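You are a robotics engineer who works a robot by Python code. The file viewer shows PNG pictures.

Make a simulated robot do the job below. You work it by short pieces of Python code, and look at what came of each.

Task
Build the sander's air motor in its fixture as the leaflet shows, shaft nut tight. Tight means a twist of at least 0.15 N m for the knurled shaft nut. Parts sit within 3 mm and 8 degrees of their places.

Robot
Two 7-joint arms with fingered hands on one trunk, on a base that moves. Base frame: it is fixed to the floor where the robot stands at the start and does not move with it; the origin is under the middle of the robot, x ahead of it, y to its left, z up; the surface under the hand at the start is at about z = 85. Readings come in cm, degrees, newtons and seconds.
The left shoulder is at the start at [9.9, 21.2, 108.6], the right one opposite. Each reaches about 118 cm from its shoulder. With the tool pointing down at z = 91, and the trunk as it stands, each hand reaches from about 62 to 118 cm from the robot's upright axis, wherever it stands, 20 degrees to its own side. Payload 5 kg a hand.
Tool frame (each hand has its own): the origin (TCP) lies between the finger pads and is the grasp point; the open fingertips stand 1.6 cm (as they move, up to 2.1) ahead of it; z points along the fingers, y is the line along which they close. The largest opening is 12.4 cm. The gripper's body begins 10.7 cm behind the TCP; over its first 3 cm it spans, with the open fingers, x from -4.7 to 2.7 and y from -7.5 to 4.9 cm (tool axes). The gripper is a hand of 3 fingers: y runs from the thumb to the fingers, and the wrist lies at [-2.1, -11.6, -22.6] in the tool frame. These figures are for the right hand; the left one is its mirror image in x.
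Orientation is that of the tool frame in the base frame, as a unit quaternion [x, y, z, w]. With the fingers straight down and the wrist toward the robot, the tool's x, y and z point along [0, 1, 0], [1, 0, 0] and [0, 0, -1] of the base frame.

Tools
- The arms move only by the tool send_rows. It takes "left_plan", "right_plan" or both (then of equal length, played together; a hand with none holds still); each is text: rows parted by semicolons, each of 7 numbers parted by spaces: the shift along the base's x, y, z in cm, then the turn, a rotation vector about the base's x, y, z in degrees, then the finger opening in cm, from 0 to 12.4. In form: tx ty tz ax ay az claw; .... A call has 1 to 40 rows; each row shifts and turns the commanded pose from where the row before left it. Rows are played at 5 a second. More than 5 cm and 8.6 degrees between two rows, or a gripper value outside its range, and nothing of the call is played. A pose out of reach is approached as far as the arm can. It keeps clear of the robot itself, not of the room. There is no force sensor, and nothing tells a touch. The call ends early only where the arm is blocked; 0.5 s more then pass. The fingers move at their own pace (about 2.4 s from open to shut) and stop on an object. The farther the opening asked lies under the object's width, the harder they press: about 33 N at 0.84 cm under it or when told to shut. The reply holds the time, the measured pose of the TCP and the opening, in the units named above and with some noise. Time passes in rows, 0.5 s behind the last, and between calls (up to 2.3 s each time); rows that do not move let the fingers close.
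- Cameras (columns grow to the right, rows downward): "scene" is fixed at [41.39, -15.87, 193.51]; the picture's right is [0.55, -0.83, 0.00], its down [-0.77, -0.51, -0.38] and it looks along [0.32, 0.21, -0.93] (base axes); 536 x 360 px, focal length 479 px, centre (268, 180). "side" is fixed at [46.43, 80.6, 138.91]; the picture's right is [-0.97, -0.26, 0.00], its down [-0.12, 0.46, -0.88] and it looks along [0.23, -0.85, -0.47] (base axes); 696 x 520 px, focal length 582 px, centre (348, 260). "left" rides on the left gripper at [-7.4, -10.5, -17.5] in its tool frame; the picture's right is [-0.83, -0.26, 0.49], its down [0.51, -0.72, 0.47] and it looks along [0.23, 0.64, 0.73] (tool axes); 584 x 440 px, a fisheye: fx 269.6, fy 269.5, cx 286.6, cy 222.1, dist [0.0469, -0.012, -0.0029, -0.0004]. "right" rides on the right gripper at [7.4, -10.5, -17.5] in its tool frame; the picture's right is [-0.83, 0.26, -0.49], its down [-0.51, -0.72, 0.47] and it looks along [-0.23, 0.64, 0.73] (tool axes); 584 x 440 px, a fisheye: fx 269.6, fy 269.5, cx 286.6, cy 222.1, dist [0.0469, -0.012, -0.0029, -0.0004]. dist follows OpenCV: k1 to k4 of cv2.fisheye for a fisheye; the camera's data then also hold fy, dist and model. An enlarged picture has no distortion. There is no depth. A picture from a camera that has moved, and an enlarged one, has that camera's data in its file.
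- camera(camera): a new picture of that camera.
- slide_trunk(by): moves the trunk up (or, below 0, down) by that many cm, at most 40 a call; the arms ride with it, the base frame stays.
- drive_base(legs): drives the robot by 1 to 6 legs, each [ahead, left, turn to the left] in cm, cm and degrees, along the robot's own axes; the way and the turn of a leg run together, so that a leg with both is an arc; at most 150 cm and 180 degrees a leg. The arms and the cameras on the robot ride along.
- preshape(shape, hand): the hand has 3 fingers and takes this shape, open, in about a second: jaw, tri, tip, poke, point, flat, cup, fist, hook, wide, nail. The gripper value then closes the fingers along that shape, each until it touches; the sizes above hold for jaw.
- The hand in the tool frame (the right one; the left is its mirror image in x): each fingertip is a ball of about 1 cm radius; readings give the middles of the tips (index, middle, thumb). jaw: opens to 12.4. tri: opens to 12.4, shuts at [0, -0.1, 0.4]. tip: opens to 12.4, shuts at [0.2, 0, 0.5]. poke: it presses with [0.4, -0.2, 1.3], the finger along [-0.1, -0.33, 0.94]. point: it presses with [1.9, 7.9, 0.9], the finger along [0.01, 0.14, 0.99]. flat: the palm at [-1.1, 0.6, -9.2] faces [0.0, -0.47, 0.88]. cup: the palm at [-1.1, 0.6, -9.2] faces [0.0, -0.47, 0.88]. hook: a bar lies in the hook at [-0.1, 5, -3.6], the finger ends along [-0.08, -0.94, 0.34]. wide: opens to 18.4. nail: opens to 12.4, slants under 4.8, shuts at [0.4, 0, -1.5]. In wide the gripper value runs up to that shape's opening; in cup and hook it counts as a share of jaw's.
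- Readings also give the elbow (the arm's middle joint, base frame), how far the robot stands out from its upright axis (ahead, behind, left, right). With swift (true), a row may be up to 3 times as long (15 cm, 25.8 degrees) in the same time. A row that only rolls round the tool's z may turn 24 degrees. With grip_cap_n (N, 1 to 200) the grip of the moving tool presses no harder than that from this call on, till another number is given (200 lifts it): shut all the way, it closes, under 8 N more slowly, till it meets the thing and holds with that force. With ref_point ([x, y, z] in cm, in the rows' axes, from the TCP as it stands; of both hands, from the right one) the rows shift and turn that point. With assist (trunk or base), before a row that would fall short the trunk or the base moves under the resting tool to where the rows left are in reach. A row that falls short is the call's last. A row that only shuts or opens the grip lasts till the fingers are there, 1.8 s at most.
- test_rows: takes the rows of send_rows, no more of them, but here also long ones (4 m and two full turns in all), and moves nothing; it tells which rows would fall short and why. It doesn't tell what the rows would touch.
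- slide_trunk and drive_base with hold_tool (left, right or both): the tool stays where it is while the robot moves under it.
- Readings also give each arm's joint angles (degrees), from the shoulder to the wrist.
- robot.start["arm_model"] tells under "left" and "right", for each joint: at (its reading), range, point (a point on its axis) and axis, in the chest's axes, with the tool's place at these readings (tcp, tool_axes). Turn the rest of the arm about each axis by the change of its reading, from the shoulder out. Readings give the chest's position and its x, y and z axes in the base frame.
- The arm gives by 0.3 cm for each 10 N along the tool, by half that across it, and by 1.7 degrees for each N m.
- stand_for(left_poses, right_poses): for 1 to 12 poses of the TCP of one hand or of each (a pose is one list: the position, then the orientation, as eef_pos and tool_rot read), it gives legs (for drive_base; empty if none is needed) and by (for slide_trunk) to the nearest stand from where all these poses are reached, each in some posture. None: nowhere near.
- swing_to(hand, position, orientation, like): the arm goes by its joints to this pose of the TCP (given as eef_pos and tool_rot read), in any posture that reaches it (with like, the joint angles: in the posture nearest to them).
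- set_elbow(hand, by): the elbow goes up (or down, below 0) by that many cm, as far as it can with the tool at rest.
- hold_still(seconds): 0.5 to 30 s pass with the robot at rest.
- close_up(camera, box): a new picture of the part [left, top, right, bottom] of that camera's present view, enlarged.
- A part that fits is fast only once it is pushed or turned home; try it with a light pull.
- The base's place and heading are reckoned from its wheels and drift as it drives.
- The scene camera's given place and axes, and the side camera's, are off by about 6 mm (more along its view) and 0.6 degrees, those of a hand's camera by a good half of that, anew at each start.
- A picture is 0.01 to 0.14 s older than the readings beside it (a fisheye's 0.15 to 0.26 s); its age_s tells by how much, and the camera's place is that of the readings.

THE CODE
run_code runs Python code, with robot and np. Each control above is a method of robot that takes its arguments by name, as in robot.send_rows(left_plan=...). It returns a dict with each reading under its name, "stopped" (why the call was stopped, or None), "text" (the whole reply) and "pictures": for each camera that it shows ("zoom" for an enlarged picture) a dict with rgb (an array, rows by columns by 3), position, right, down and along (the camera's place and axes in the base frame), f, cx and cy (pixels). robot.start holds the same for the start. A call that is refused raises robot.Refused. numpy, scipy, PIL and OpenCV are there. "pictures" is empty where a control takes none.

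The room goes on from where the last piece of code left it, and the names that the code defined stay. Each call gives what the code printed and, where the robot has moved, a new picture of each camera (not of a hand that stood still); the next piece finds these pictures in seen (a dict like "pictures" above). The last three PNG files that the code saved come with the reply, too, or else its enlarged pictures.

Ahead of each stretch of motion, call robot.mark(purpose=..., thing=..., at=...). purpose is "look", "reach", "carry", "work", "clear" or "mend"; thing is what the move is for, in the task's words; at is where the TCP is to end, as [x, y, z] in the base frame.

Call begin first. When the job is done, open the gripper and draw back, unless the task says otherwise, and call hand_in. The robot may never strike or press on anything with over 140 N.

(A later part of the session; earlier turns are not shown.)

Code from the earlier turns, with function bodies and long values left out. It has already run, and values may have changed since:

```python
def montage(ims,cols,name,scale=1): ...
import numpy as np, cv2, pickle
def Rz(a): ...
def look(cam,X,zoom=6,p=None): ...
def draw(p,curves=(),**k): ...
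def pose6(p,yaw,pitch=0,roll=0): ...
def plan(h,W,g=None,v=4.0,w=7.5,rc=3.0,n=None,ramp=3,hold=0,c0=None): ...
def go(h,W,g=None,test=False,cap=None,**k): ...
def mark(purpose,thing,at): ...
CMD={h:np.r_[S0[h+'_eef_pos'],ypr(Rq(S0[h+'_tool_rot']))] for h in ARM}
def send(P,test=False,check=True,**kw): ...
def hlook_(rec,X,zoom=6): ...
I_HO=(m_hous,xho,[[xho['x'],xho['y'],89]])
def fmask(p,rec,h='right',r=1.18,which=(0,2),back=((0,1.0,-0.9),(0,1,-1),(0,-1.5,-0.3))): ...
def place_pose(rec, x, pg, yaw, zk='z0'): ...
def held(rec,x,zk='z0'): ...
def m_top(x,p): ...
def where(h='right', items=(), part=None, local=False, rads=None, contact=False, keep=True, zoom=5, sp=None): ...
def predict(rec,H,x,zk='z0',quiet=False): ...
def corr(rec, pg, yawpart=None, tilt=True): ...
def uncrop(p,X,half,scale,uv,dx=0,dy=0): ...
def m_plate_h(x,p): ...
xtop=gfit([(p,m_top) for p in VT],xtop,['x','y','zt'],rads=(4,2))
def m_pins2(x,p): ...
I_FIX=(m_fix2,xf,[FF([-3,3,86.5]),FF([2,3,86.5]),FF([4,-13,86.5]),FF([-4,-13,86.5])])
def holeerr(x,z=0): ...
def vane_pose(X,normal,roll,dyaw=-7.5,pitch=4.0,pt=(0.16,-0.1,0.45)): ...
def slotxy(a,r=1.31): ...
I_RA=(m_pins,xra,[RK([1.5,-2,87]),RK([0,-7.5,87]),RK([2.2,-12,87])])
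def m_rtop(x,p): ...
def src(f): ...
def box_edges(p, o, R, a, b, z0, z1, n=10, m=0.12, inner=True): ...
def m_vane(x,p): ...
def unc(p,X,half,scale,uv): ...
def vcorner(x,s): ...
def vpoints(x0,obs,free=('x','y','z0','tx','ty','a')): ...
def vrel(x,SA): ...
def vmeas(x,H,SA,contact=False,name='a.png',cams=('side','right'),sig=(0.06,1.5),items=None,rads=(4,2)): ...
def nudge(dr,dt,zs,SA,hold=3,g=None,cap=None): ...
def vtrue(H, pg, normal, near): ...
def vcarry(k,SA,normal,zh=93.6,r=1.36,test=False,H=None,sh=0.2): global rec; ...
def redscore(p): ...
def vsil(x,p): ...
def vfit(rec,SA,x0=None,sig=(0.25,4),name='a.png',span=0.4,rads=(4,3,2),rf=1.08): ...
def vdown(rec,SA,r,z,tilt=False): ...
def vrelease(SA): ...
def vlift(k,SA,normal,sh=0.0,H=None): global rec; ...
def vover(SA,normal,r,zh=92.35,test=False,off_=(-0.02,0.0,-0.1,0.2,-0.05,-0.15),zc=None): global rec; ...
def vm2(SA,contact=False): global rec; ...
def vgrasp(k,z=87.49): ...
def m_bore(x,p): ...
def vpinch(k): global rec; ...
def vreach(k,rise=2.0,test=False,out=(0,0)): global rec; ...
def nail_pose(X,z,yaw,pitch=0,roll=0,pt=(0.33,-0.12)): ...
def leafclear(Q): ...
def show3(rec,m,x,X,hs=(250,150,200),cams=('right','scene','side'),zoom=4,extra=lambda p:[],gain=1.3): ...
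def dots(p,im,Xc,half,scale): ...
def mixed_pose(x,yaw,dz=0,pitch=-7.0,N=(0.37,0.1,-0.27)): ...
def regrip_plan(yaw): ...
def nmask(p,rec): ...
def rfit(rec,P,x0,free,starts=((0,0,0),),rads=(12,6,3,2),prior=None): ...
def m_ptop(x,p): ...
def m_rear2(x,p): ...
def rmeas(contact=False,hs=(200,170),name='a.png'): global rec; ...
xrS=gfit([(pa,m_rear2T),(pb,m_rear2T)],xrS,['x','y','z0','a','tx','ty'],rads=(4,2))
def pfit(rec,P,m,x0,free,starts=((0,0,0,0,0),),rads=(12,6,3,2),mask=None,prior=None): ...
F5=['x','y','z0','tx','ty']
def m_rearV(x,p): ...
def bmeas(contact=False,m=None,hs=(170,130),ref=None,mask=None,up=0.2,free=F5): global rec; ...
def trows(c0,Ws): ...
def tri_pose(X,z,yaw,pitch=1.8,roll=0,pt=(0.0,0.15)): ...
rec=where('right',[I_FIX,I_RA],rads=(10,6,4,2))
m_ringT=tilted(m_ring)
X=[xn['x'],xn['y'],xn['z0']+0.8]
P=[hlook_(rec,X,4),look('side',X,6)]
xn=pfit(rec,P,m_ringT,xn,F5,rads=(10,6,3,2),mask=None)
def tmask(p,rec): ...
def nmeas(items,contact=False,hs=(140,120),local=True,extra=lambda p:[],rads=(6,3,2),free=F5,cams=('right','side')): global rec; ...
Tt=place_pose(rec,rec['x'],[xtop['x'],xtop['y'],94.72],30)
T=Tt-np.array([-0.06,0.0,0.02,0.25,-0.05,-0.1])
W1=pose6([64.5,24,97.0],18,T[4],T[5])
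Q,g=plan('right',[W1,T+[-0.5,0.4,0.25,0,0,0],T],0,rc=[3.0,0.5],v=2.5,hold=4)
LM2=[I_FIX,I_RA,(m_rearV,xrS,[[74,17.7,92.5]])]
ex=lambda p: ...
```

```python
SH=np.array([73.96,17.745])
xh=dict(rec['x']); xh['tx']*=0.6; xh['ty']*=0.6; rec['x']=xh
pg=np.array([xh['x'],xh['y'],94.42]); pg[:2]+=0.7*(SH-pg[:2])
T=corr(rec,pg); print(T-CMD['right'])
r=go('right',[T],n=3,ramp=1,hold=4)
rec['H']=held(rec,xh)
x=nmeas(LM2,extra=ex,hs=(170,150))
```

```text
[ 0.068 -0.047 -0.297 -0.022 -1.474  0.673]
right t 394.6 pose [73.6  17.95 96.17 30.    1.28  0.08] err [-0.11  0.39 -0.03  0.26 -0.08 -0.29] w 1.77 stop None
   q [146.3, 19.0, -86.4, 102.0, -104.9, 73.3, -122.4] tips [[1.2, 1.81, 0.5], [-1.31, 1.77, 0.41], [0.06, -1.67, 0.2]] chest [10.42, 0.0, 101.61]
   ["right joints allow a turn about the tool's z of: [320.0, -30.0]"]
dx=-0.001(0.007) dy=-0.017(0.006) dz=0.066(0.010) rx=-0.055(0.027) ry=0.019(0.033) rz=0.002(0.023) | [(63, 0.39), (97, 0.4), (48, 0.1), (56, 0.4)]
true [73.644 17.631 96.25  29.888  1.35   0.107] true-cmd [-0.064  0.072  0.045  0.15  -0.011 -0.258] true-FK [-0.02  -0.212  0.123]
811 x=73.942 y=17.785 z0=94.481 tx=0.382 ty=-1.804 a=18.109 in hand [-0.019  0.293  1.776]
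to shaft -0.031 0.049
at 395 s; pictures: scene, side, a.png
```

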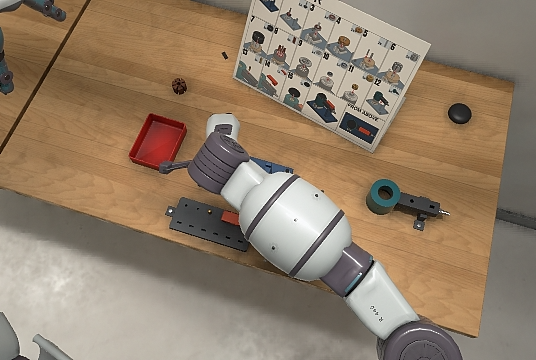

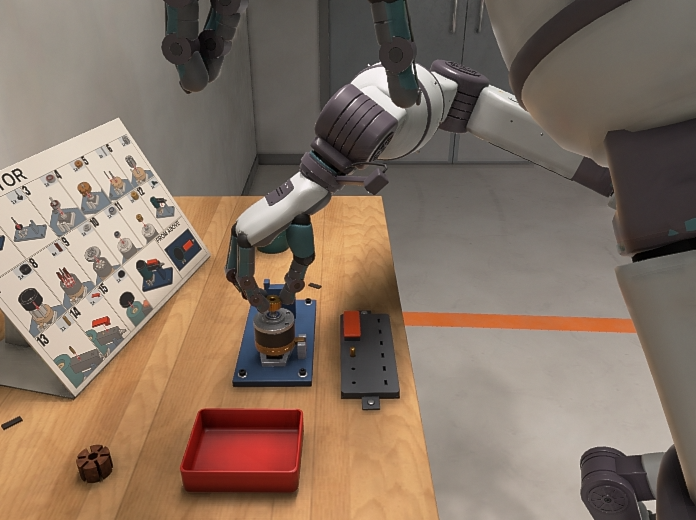

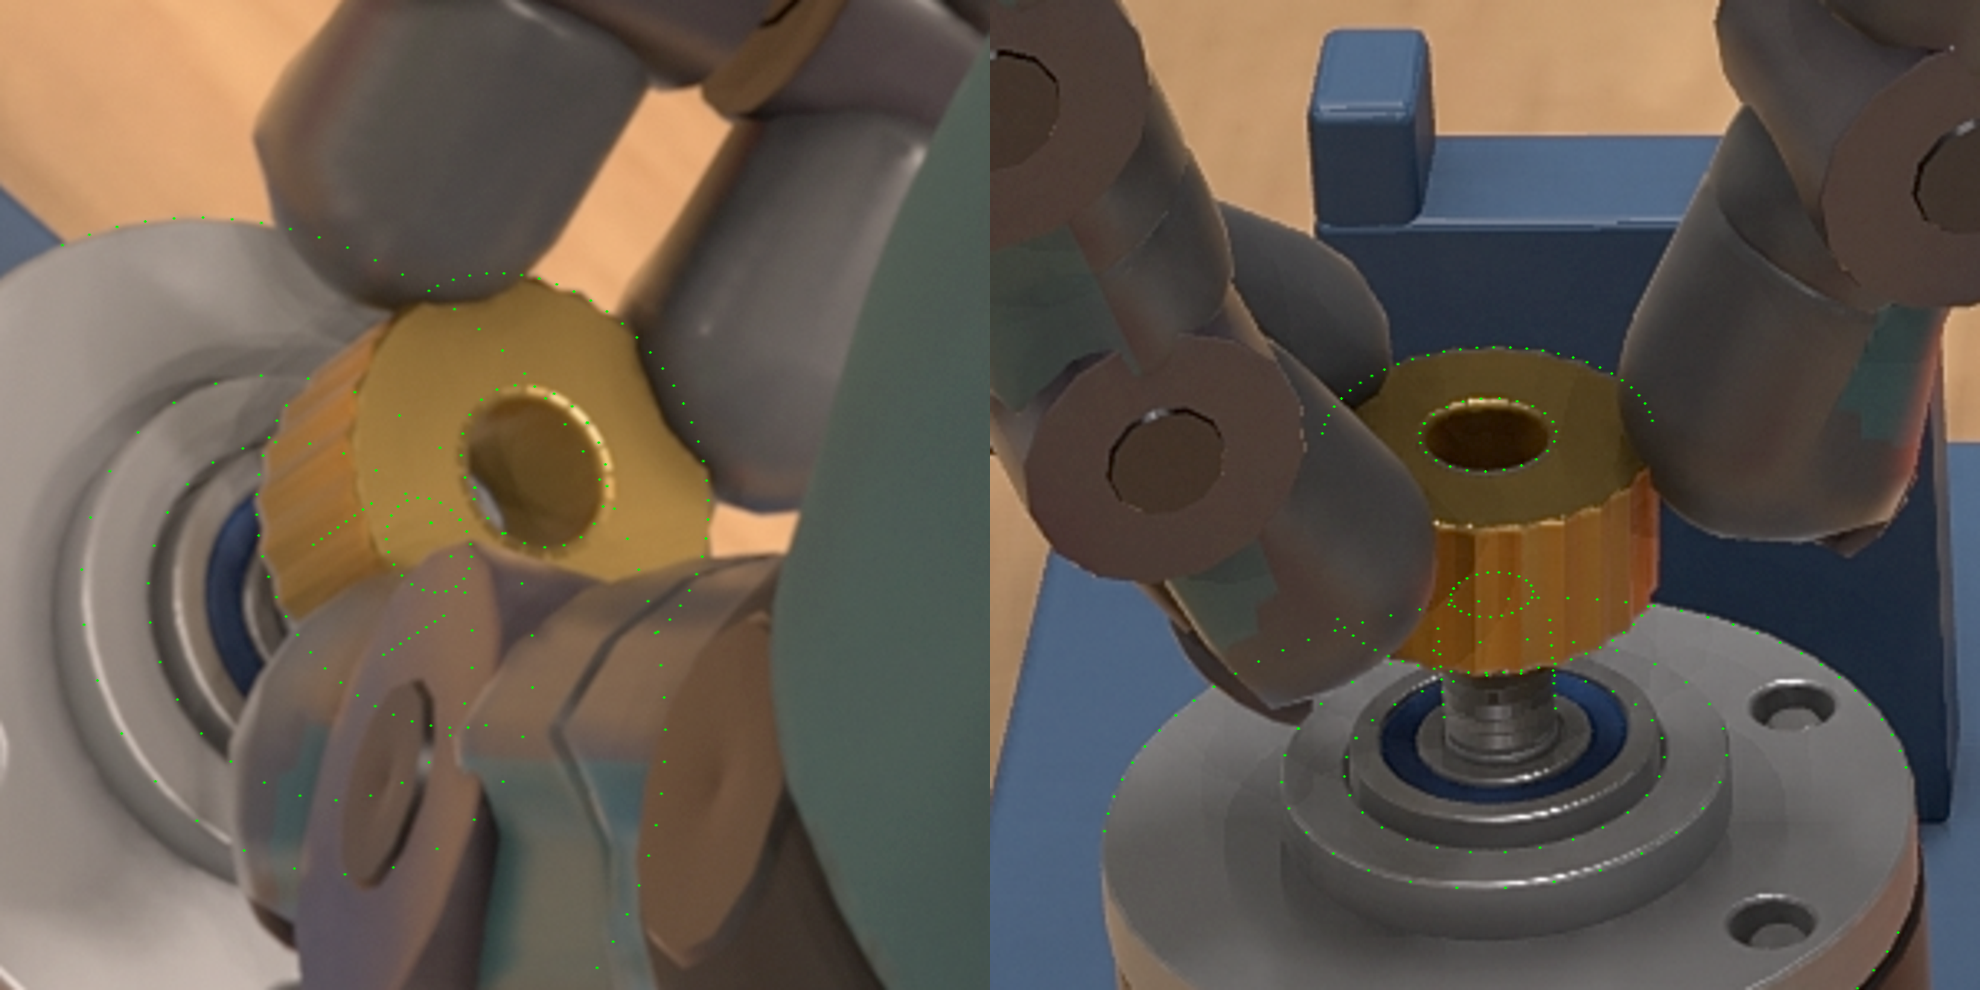

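```python
r=nudge(0.01,-0.025,[-0.08,-0.18,-0.3,-0.42,-0.54,-0.62],0,hold=4)
x=nmeas(LM2,extra=ex,hs=(170,150),contact=True)
```

```text
right t 396.7 pose [73.74 17.72 95.7  30.    1.28  0.08] err [ 0.02  0.19  0.12  0.26 -0.08 -0.29] w 1.77 stop None
   q [145.3, 19.2, -87.1, 102.3, -105.8, 72.6, -122.0] tips [[1.2, 1.81, 0.5], [-1.31, 1.77, 0.41], [0.06, -1.67, 0.2]] chest [10.22, 0.03, 102.34]
   ["right joints allow a turn about the tool's z of: [320.0, -30.0]"]
dx=0.011(0.007) dy=0.038(0.005) dz=-0.172(0.009) rx=0.009(0.027) ry=-0.019(0.032) rz=0.020(0.023) | [(55, 0.21), (96, 0.41), (49, 0.16), (47, 0.17)]
true [73.726 17.583 95.606 29.823  1.257  0.017] true-cmd [ 0.008  0.049  0.022  0.085 -0.104 -0.348] true-FK [-0.009 -0.174 -0.05 ]
820 x=73.989 y=17.753 z0=93.862 tx=1.717 ty=-2.904 a=18.044 in hand [0.016 0.275 1.751]
to shaft 0.016 0.017
at 397 s; pictures: scene, right, side, a.png
```

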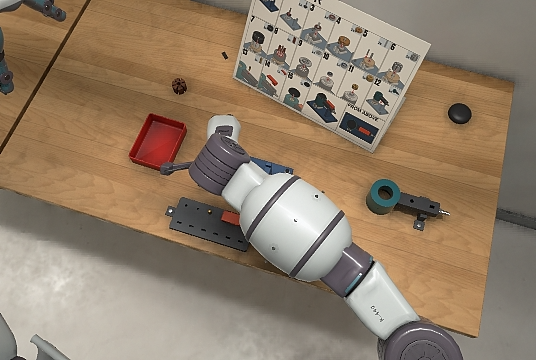

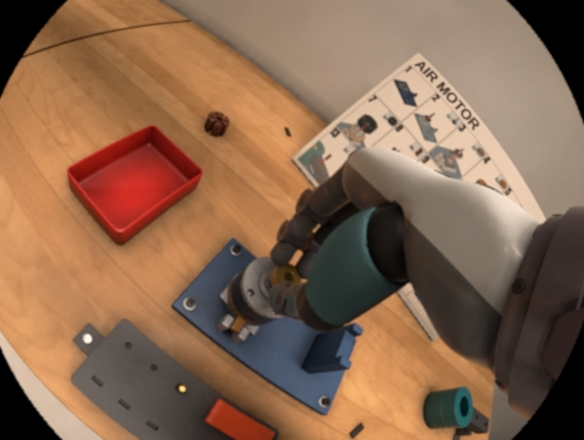

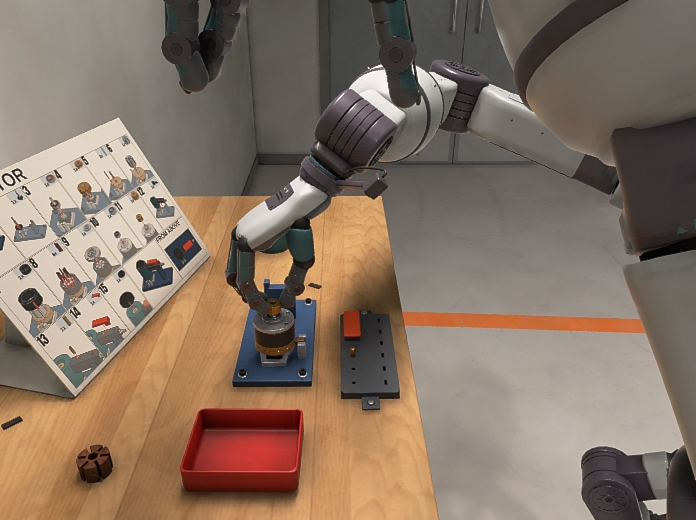

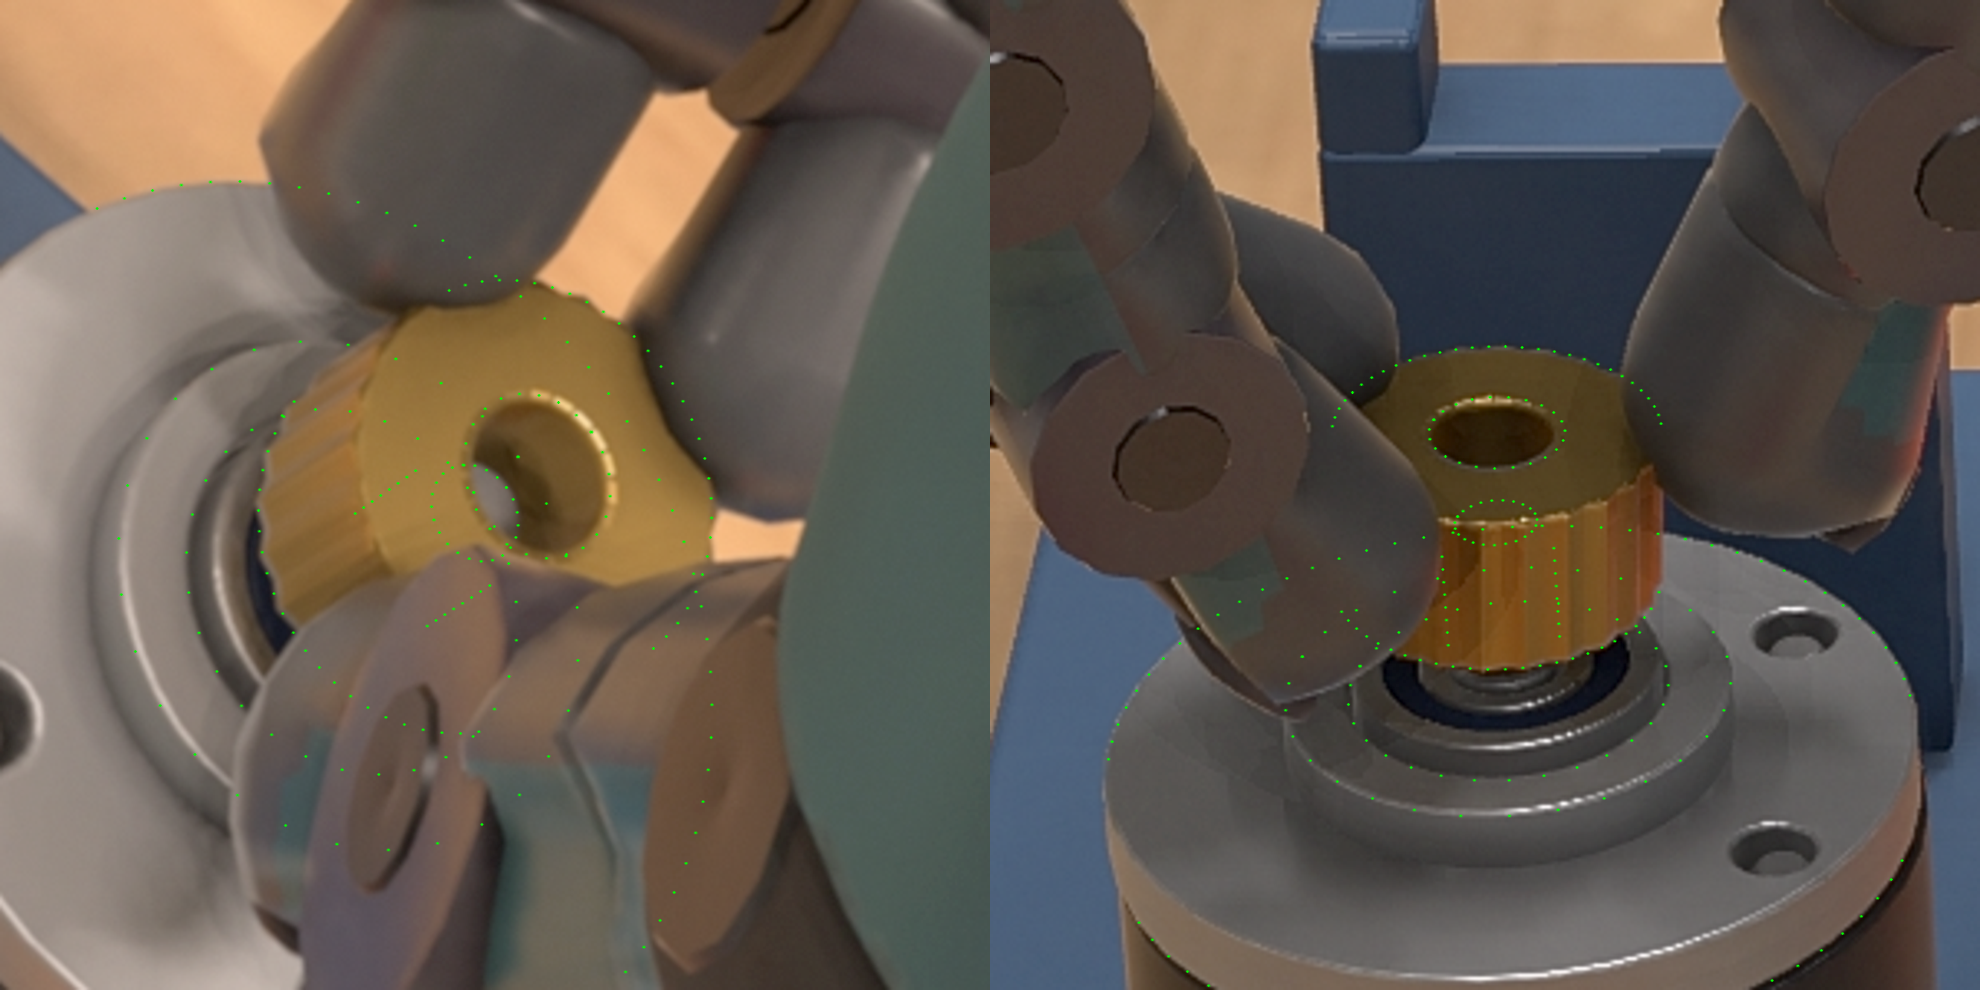

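```python
r=nudge(-0.015,0.0,[-0.08,-0.18,-0.28,-0.38,-0.45],0,hold=4)
x=nmeas(LM2,extra=ex,hs=(170,150),contact=True)
```

```text
right t 398.6 pose [73.79 17.74 95.35 29.9   1.38  0.14] err [ 0.09  0.21  0.22  0.16  0.02 -0.23] w 1.78 stop None
   q [145.1, 19.2, -87.2, 102.4, -106.1, 72.5, -121.9] tips [[1.2, 1.81, 0.5], [-1.31, 1.77, 0.41], [0.07, -1.64, 0.32]] chest [10.18, 0.02, 102.35]
   ["right joints allow a turn about the tool's z of: [320.0, -30.0]"]
dx=-0.014(0.007) dy=-0.005(0.005) dz=0.065(0.009) rx=-0.008(0.027) ry=-0.009(0.032) rz=0.012(0.023) | [(55, 0.21), (97, 0.41), (48, 0.12), (48, 0.23)]
true [73.7   17.588 95.433 29.824  1.382 -0.005] true-cmd [-0.003  0.054  0.299  0.086  0.021 -0.37 ] true-FK [-0.023 -0.179  0.015]
822 x=73.944 y=17.755 z0=93.739 tx=-0.621 ty=0.966 a=18.045 in hand [0.024 0.254 1.701]
to shaft -0.029 0.019
at 399 s; pictures: scene, side, a.png
```

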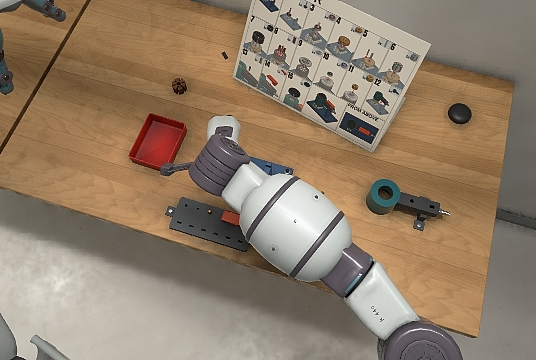

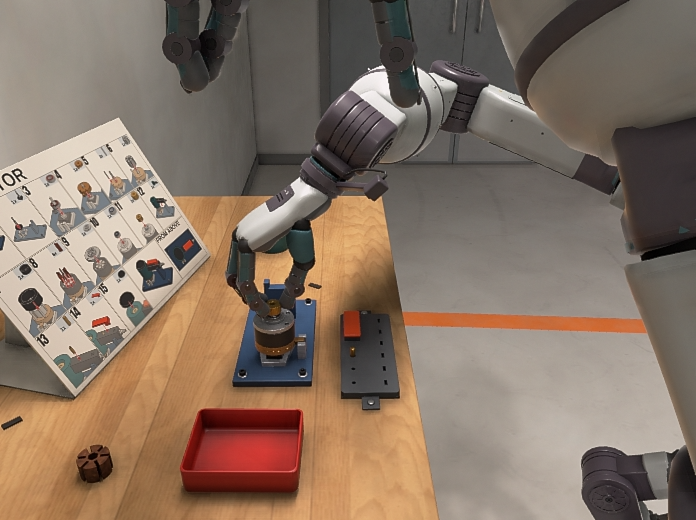

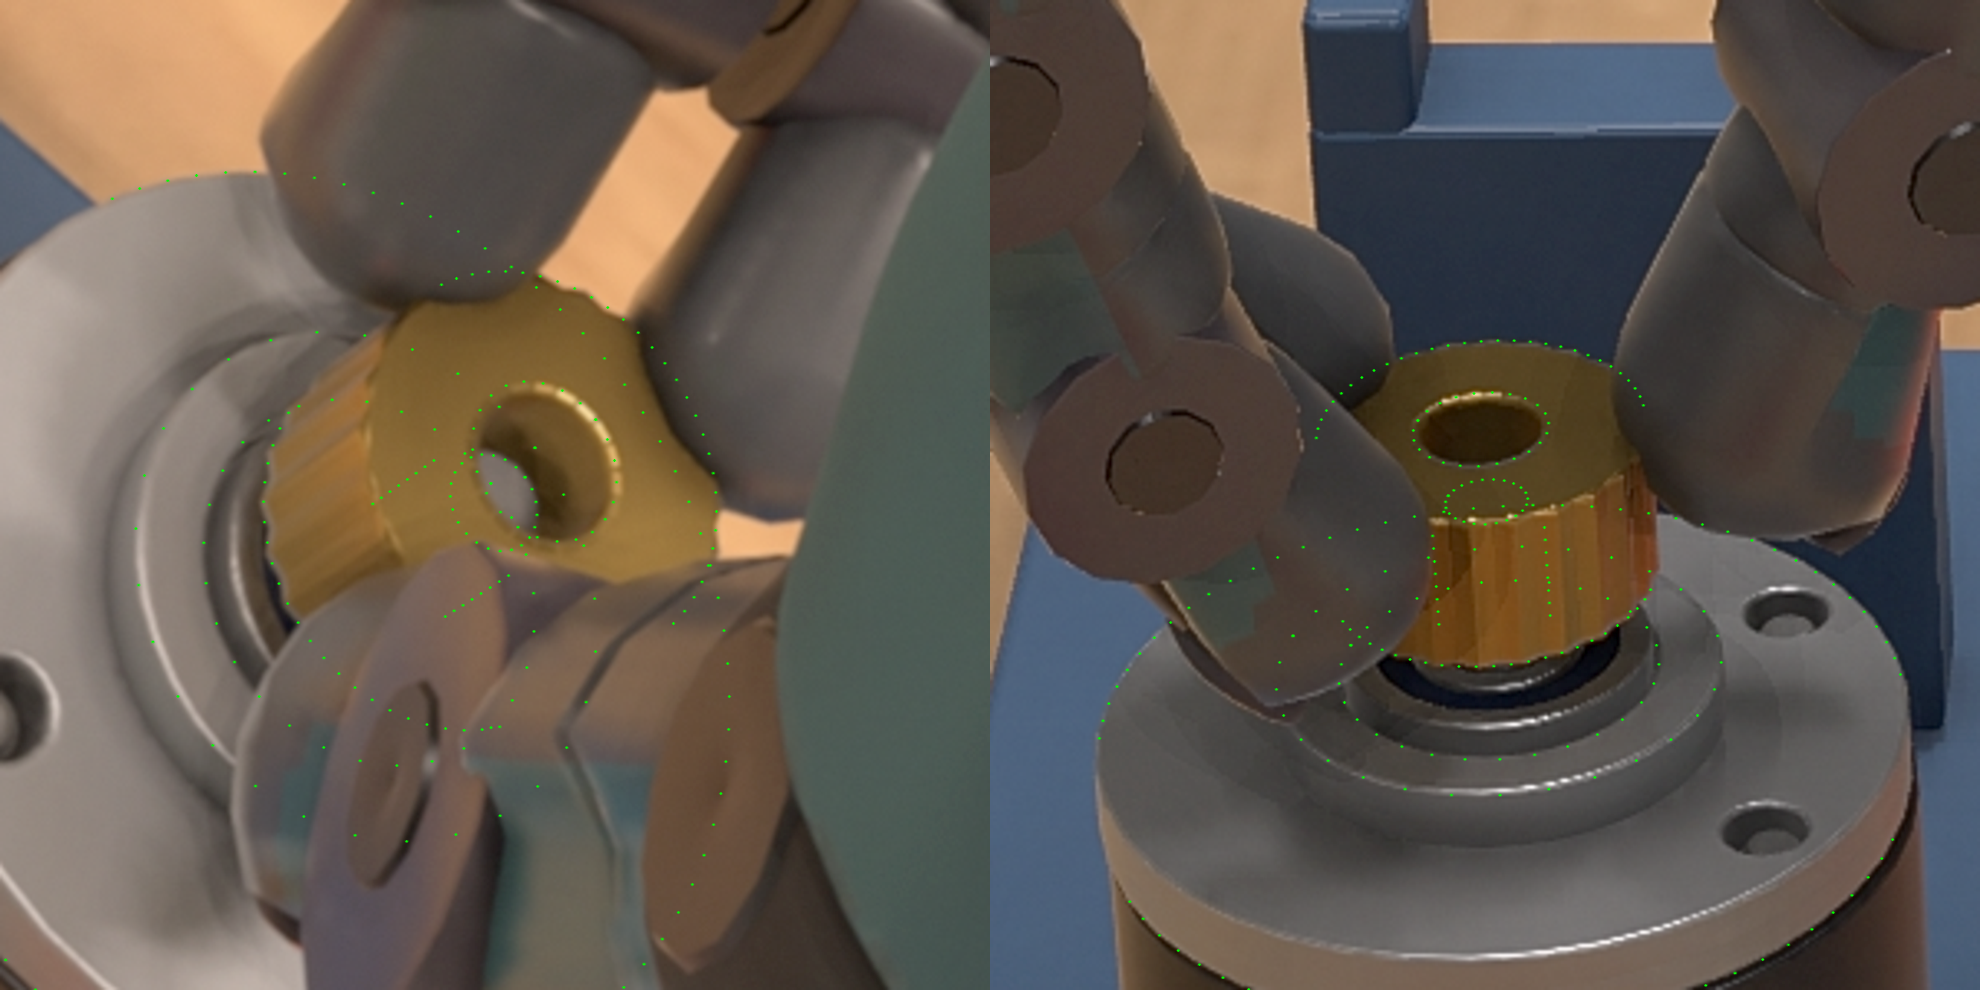

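```python
def turn_rows(c0,cen,dyaw,dz,step=8.0,ramp=2,hold=0,dz0=0):
    # turn the command about the vertical through cen (command frame)
    n=1
    prof=lambda n:np.minimum(1,np.minimum(np.arange(n)+0.5,n-np.arange(n)-0.5)/ramp)
    while prof(n).sum()*step<abs(dyaw): n+=1
    u=np.cumsum(prof(n)); u/=u[-1]; Q=[]
    for k,s in enumerate(u):
        q=c0.copy(); q[:2]=cen+(Rz(dyaw*s)@np.r_[c0[:2]-cen,0])[:2]; q[2]+=dz*s+dz0*min(1,(k+1)/3); q[3]+=dyaw*s; Q.append(q)
    return np.array(Q+[Q[-1]]*hold)
c0=CMD['right'].copy(); cen=np.array([73.955,17.75])-(rec['v']-c0)[:2]
Q=turn_rows(c0,cen,-195,-0.09,dz0=0.08,hold=3); print(len(Q),Q[-1])
send({'right':(Q,np.zeros(len(Q)))},test=True)
mark('work','knurled shaft nut',Q[-1])
NUT=[(0,rec['x']['z0'])]
r=send({'right':(Q,np.zeros(len(Q)))})
x=nmeas(LM2+[I_HO],extra=ex,hs=(170,150),contact=True,local=False)
```

```text
30 [  74.246   17.787   95.124 -165.263    1.36     0.365]
30 rows: ok
right t 404.7 pose [  74.23   18.02   95.41 -165.21    1.12    0.43] err [-0.02  0.23  0.29  0.05 -0.24  0.06] w 1.8 stop None
   q [162.3, -17.6, -140.2, 45.6, -8.0, 113.8, 28.7] tips [[1.3, 1.84, 0.52], [-1.22, 1.8, 0.4], [0.07, -1.64, 0.32]] chest [10.27, -0.0, 102.23]
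   ["right joints allow a turn about the tool's z of: [120.0, -230.0]"]
dx=-0.090(0.008) dy=0.038(0.007) dz=-0.088(0.010) rx=-0.082(0.040) ry=0.271(0.036) rz=0.034(0.022) | [(24, 0.3), (45, 0.2), (61, 0.24), (39, 0.29), (53, 0.23), (45, 0.58)]
true [  74.231   17.872   95.387 -165.188    1.14     0.528] true-cmd [-0.016  0.086  0.263  0.075 -0.221  0.163] true-FK [-0.112 -0.141 -0.073]
839 x=73.957 y=17.748 z0=93.652 tx=0.705 ty=-1.251 a=-176.949 in hand [0.034 0.261 1.741]
to shaft -0.016 0.012
at 405 s; pictures: scene, right, side, a.png
```

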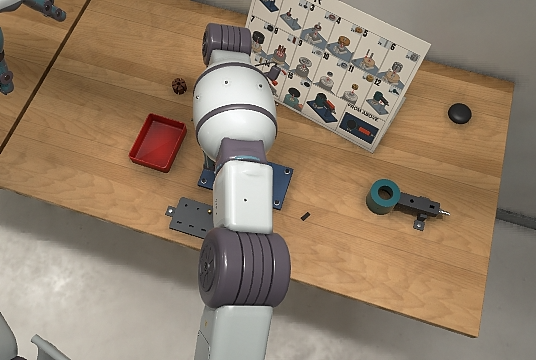

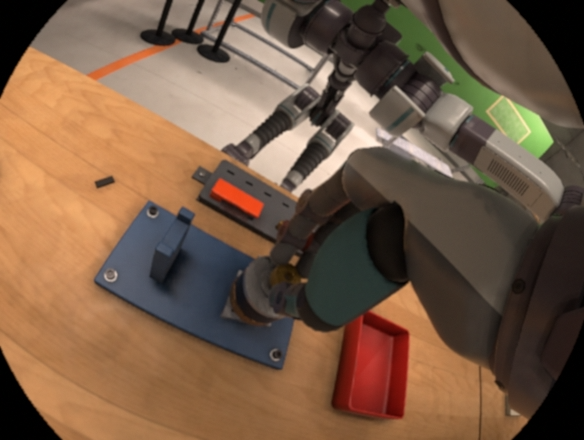

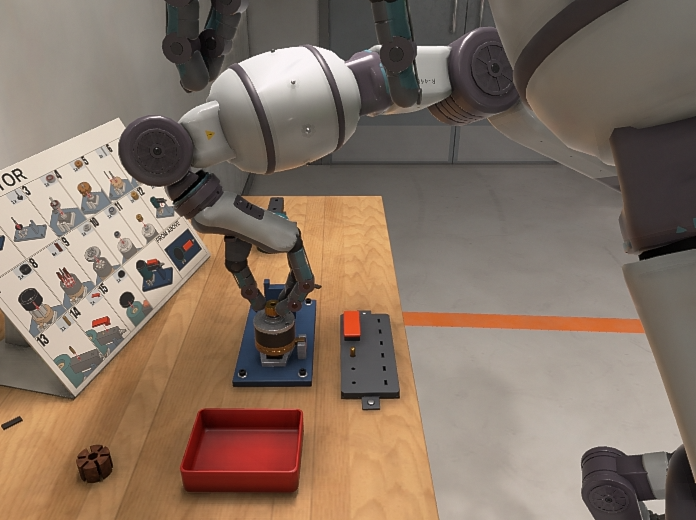

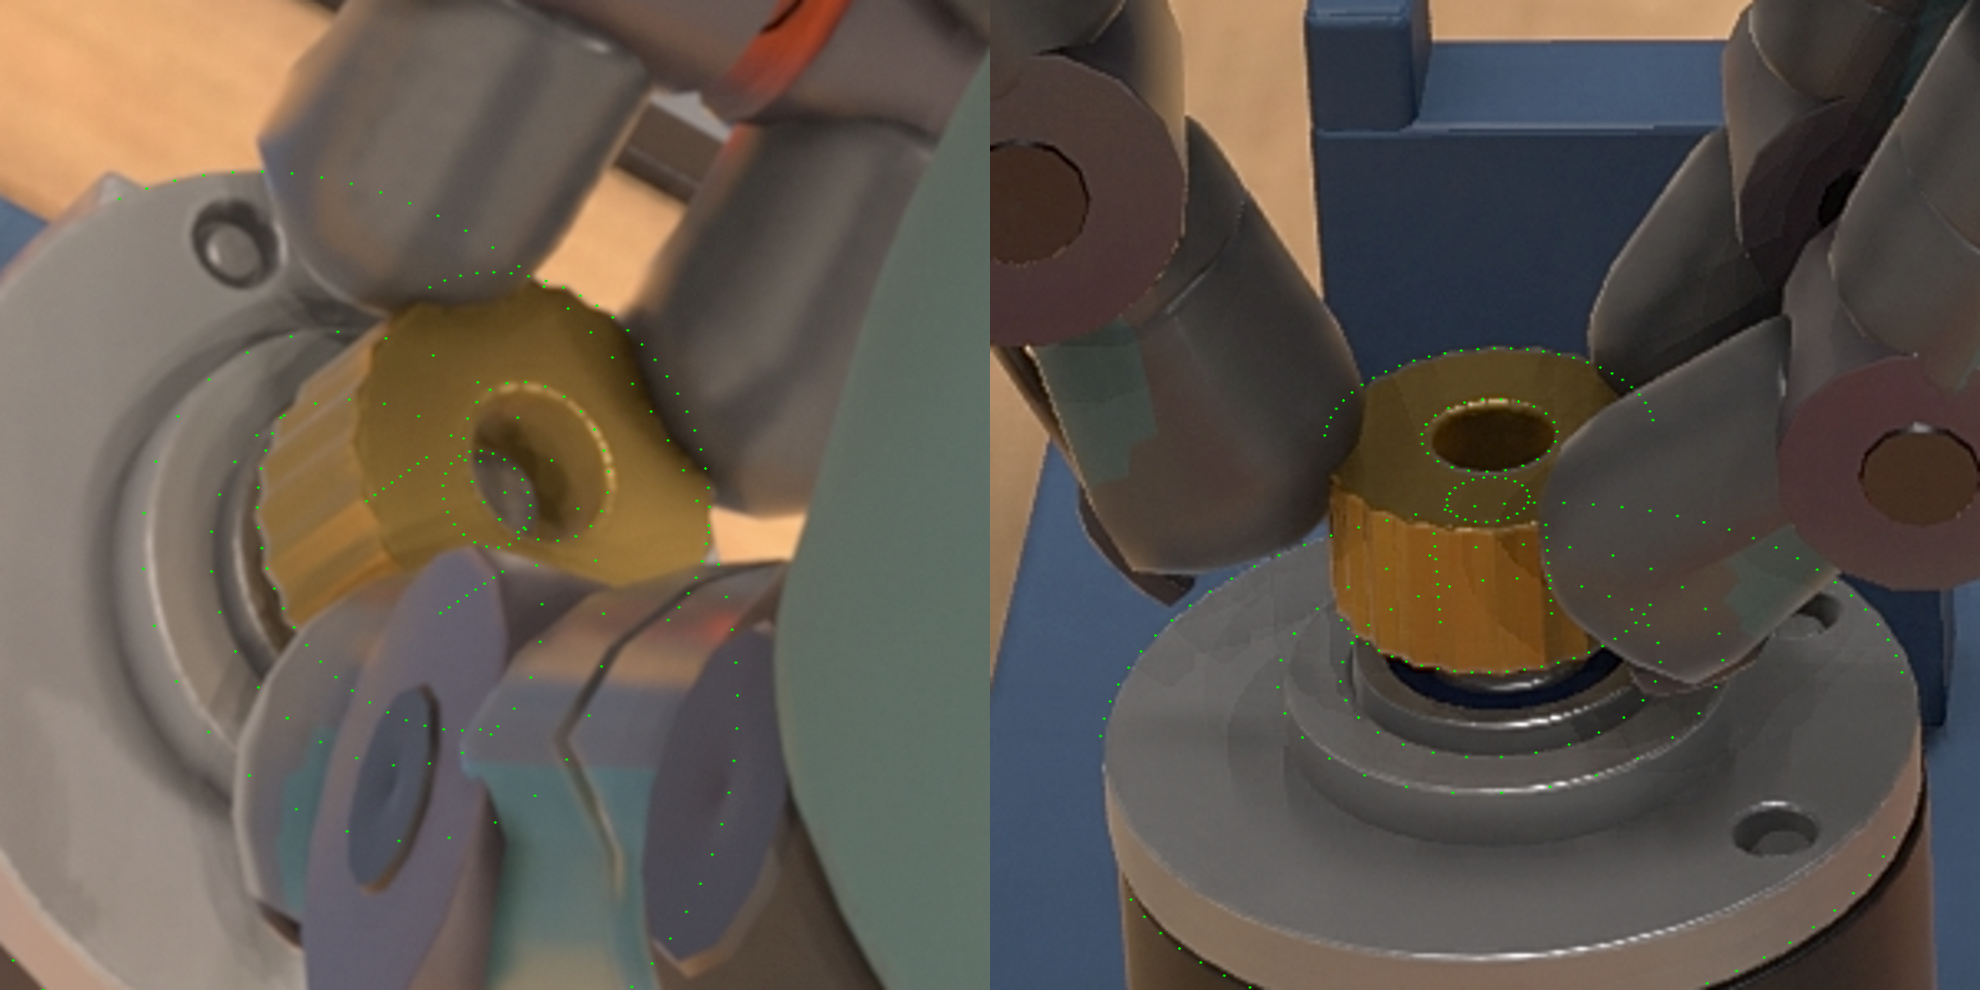

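```python
NUT.append((195,rec['x']['z0']))
c0=CMD['right'].copy()
Q=turn_rows(c0,cen,-100,-0.035,dz0=0.06,hold=3); print(len(Q),Q[-1])
send({'right':(Q,np.zeros(len(Q)))},test=True)
r=send({'right':(Q,np.zeros(len(Q)))})
x=nmeas(LM2+[I_HO],extra=ex,hs=(170,150),contact=True,local=False)
```

```text
18 [  73.997   17.397   95.149 -265.263    1.36     0.365]
18 rows: ok
right t 408.6 pose [  73.99   17.63   95.25 -265.08    1.06    0.53] err [-0.01  0.23  0.1   0.19 -0.31  0.16] w 1.8 stop None
   q [160.1, 15.7, -112.3, 84.7, -33.0, 51.2, 134.6] tips [[1.22, 1.8, 0.44], [-1.22, 1.8, 0.4], [0.11, -1.7, 0.35]] chest [10.31, -0.02, 101.86]
   ["right joints allow a turn about the tool's z of: [20.0, -330.0]"]
dx=0.090(0.007) dy=-0.011(0.008) dz=0.140(0.008) rx=0.101(0.040) ry=0.077(0.052) rz=-0.001(0.023) | [(51, 0.13), (51, 0.1), (41, 0.69), (20, 0.47), (13, 0.23), (21, 0.07), (47, 0.26)]
true [  74.003   17.496   95.388 -265.081    1.071    0.667] true-cmd [ 0.006  0.099  0.239  0.182 -0.29   0.303] true-FK [-0.022 -0.152  0.067]
378 x=73.969 y=17.740 z0=93.627 tx=-1.764 ty=-0.744 a=83.162 in hand [-0.007  0.214  1.766]
to shaft -0.004 0.004
at 409 s; pictures: scene, right, side, a.png
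```

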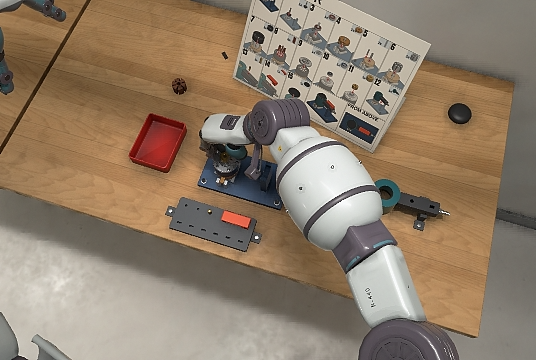

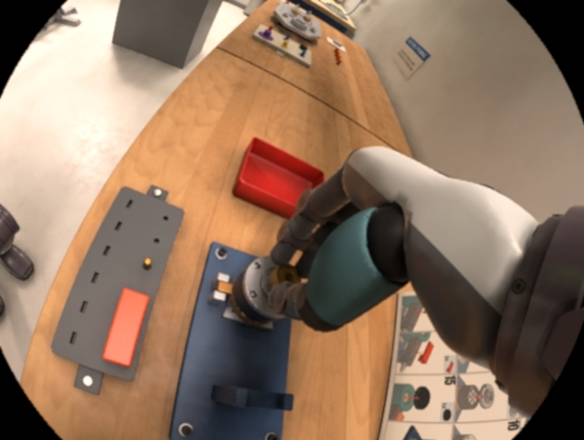

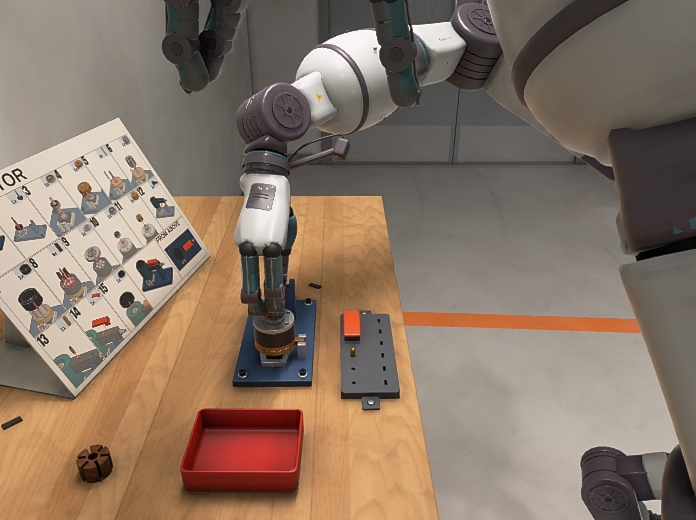

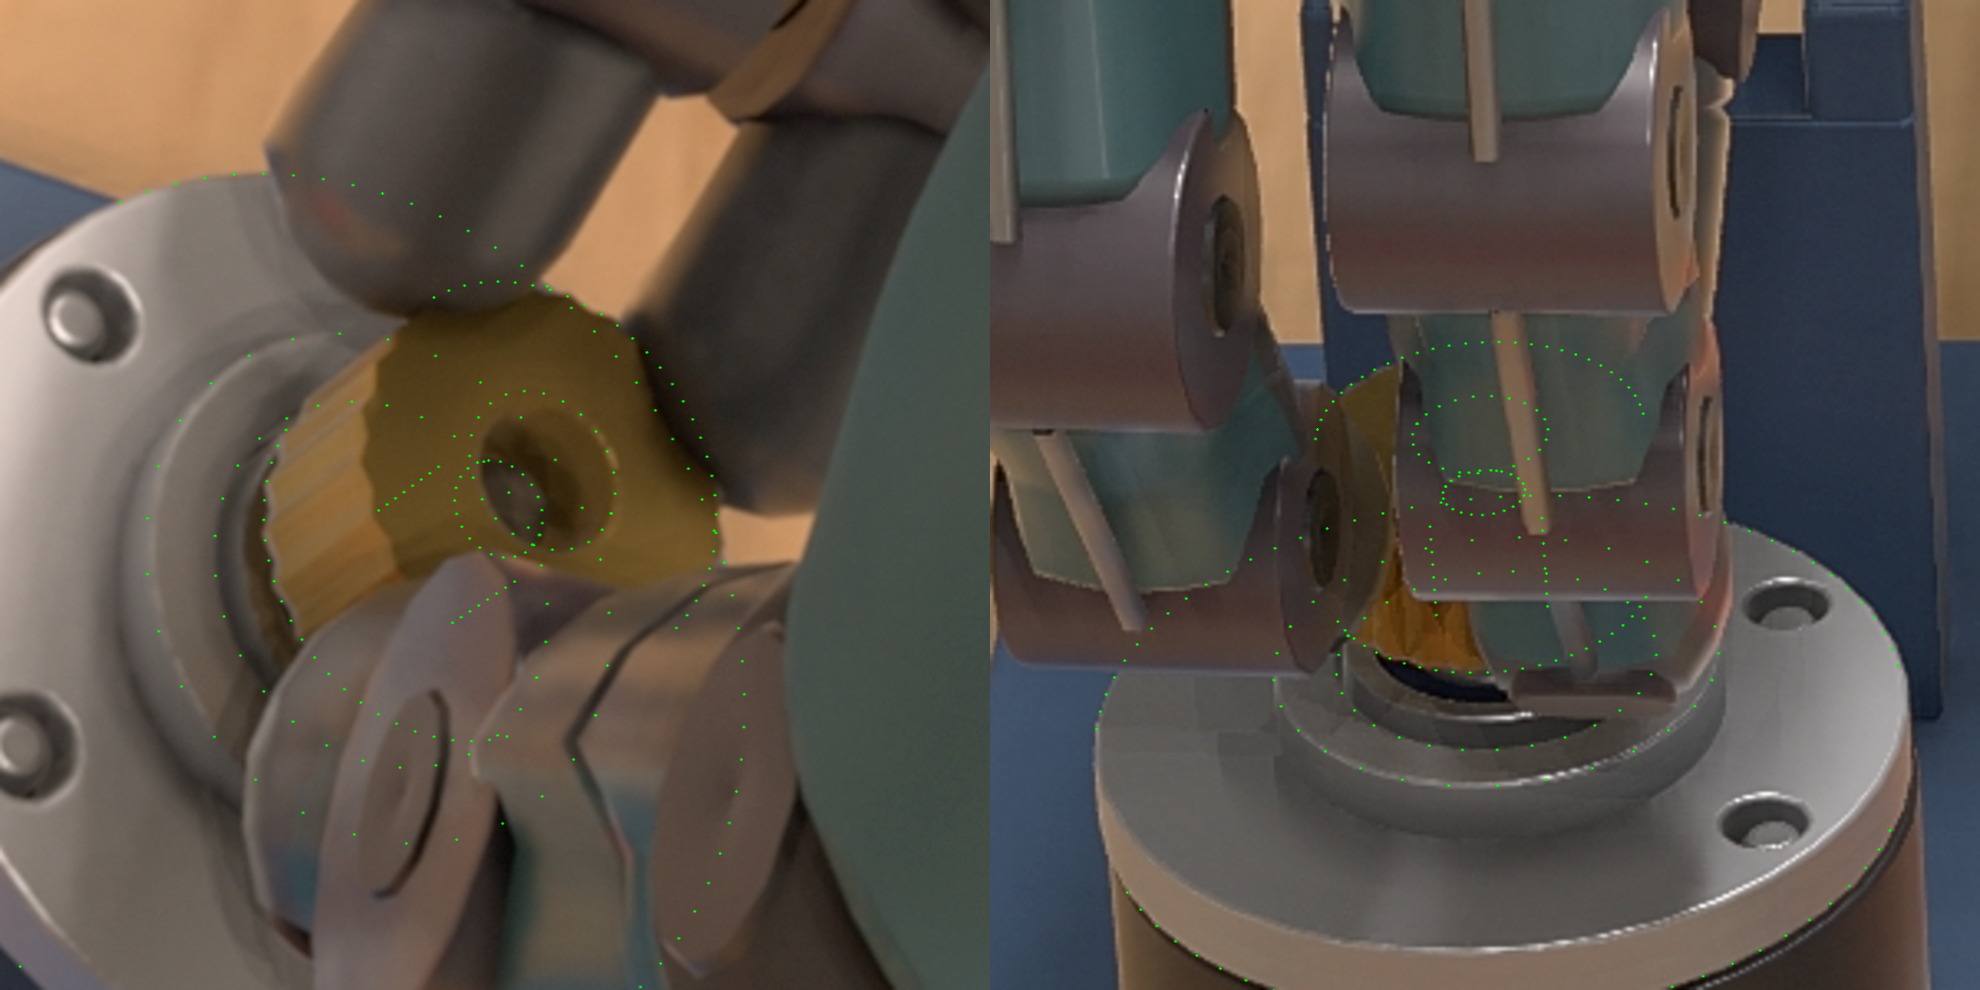

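```python
NUT.append((295,rec['x']['z0']))
AX=np.array([73.96,17.745])-np.array([-0.03,0.07])   # shaft axis in the command frame
def nut_pose(yaw,z,off=0.22): return pose6(np.r_[AX-(Rz(yaw)@[off,0,0])[:2],z],yaw,0,0)
def back_rows(c0,yaw1,z1,g=4.0,step=14.0):
    y0=c0[3]; Q=[c0+[0,0,0.1,0,0,0]]*2; zc=c0[2]+0.1
    Q+=[0.5*(Q[-1]+nut_pose(y0+8,zc,0)),nut_pose(y0+12,zc,0)]
    n=int(np.ceil((yaw1-y0-26)/step)); Q+=[nut_pose(y,zc,0) for y in np.linspace(y0+12,yaw1-14,n+1)[1:]]
    Q+=[nut_pose(yaw1-6,zc+(z1-zc)*0.4,0.08),nut_pose(yaw1-1.5,zc+(z1-zc)*0.8,0.18),nut_pose(yaw1,z1)]
    return np.array(Q),np.full(len(Q),g)
Q,g=back_rows(CMD['right'].copy(),50,94.85); Q=np.r_[Q,[Q[-1]]*3]; g=np.r_[g,[g[-1]]*3]; print(len(Q)); print(np.round(Q,2)[[0,2,3,4,-7,-6,-5,-4]])
mark('reach','knurled shaft nut',Q[-1])
try: r=send({'right':(Q,g)})
except robot.Refused as e: print('refused',e)
else:
    xs=dict(rec['x'],tx=0,ty=0)
    rec=where('right',LM2+[I_HO],rads=(14,8,4,2)); X=[73.96,17.74,94.3]; P=[hlook_(rec,X,5),look('side',X,6)]
    xs=pfit(rec,P,m_ringT,xs,['x','y','z0'],rads=(5,3,2),mask=tmask); rec['x']=xs; rec['H']=held(rec,xs)
    montage([draw(p,m_ringT(xs,p)+ex(p),X=X,half=hf,scale=495/hf,gain=1.3) for p,hf in zip(P,(200,180))],2,'a.png')
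```

```text
31
[[  74.     17.4    95.25 -265.26    1.36    0.36]
 [  73.99   17.54   95.25 -261.26    0.68    0.18]
 [  73.99   17.68   95.25 -253.26    0.      0.  ]
 [  73.99   17.68   95.25 -239.49    0.      0.  ]
 [  73.99   17.68   95.25   36.      0.      0.  ]
 [  73.93   17.62   95.09   44.      0.      0.  ]
 [  73.87   17.54   94.93   48.5     0.      0.  ]
 [  73.85   17.51   94.85   50.      0.      0.  ]]
right t 415.2 pose [73.88 17.79 94.98 50.01 -0.07 -0.15] err [ 0.03  0.28  0.13  0.01 -0.07 -0.15] w 4.07 stop None
   q [142.7, 20.8, -86.3, 99.0, -95.9, 64.3, -147.3] tips [[1.29, 2.98, 0.52], [-1.24, 2.96, 0.56], [0.02, -3.17, 0.26]] chest [10.12, -0.06, 102.67]
   ["right joints allow a turn about the tool's z of: [340.0, -10.0]"]
dx=0.092(0.007) dy=0.075(0.007) dz=-0.010(0.008) rx=0.056(0.035) ry=-0.207(0.040) rz=-0.045(0.023) | [(104, 0.17), (84, 0.25), (39, 0.06), (47, 0.22), (48, 0.38)]
true [73.891 17.649 94.919 50.013 -0.025 -0.145] true-cmd [ 0.042  0.143  0.069  0.013 -0.025 -0.145] true-FK [ 0.051 -0.069  0.007]
1219 x=73.971 y=17.738 z0=93.621 tx=0.000 ty=0.000 a=83.162 in hand [-0.001  0.121  1.297]
at 415 s; pictures: scene, right, side, a.png
```

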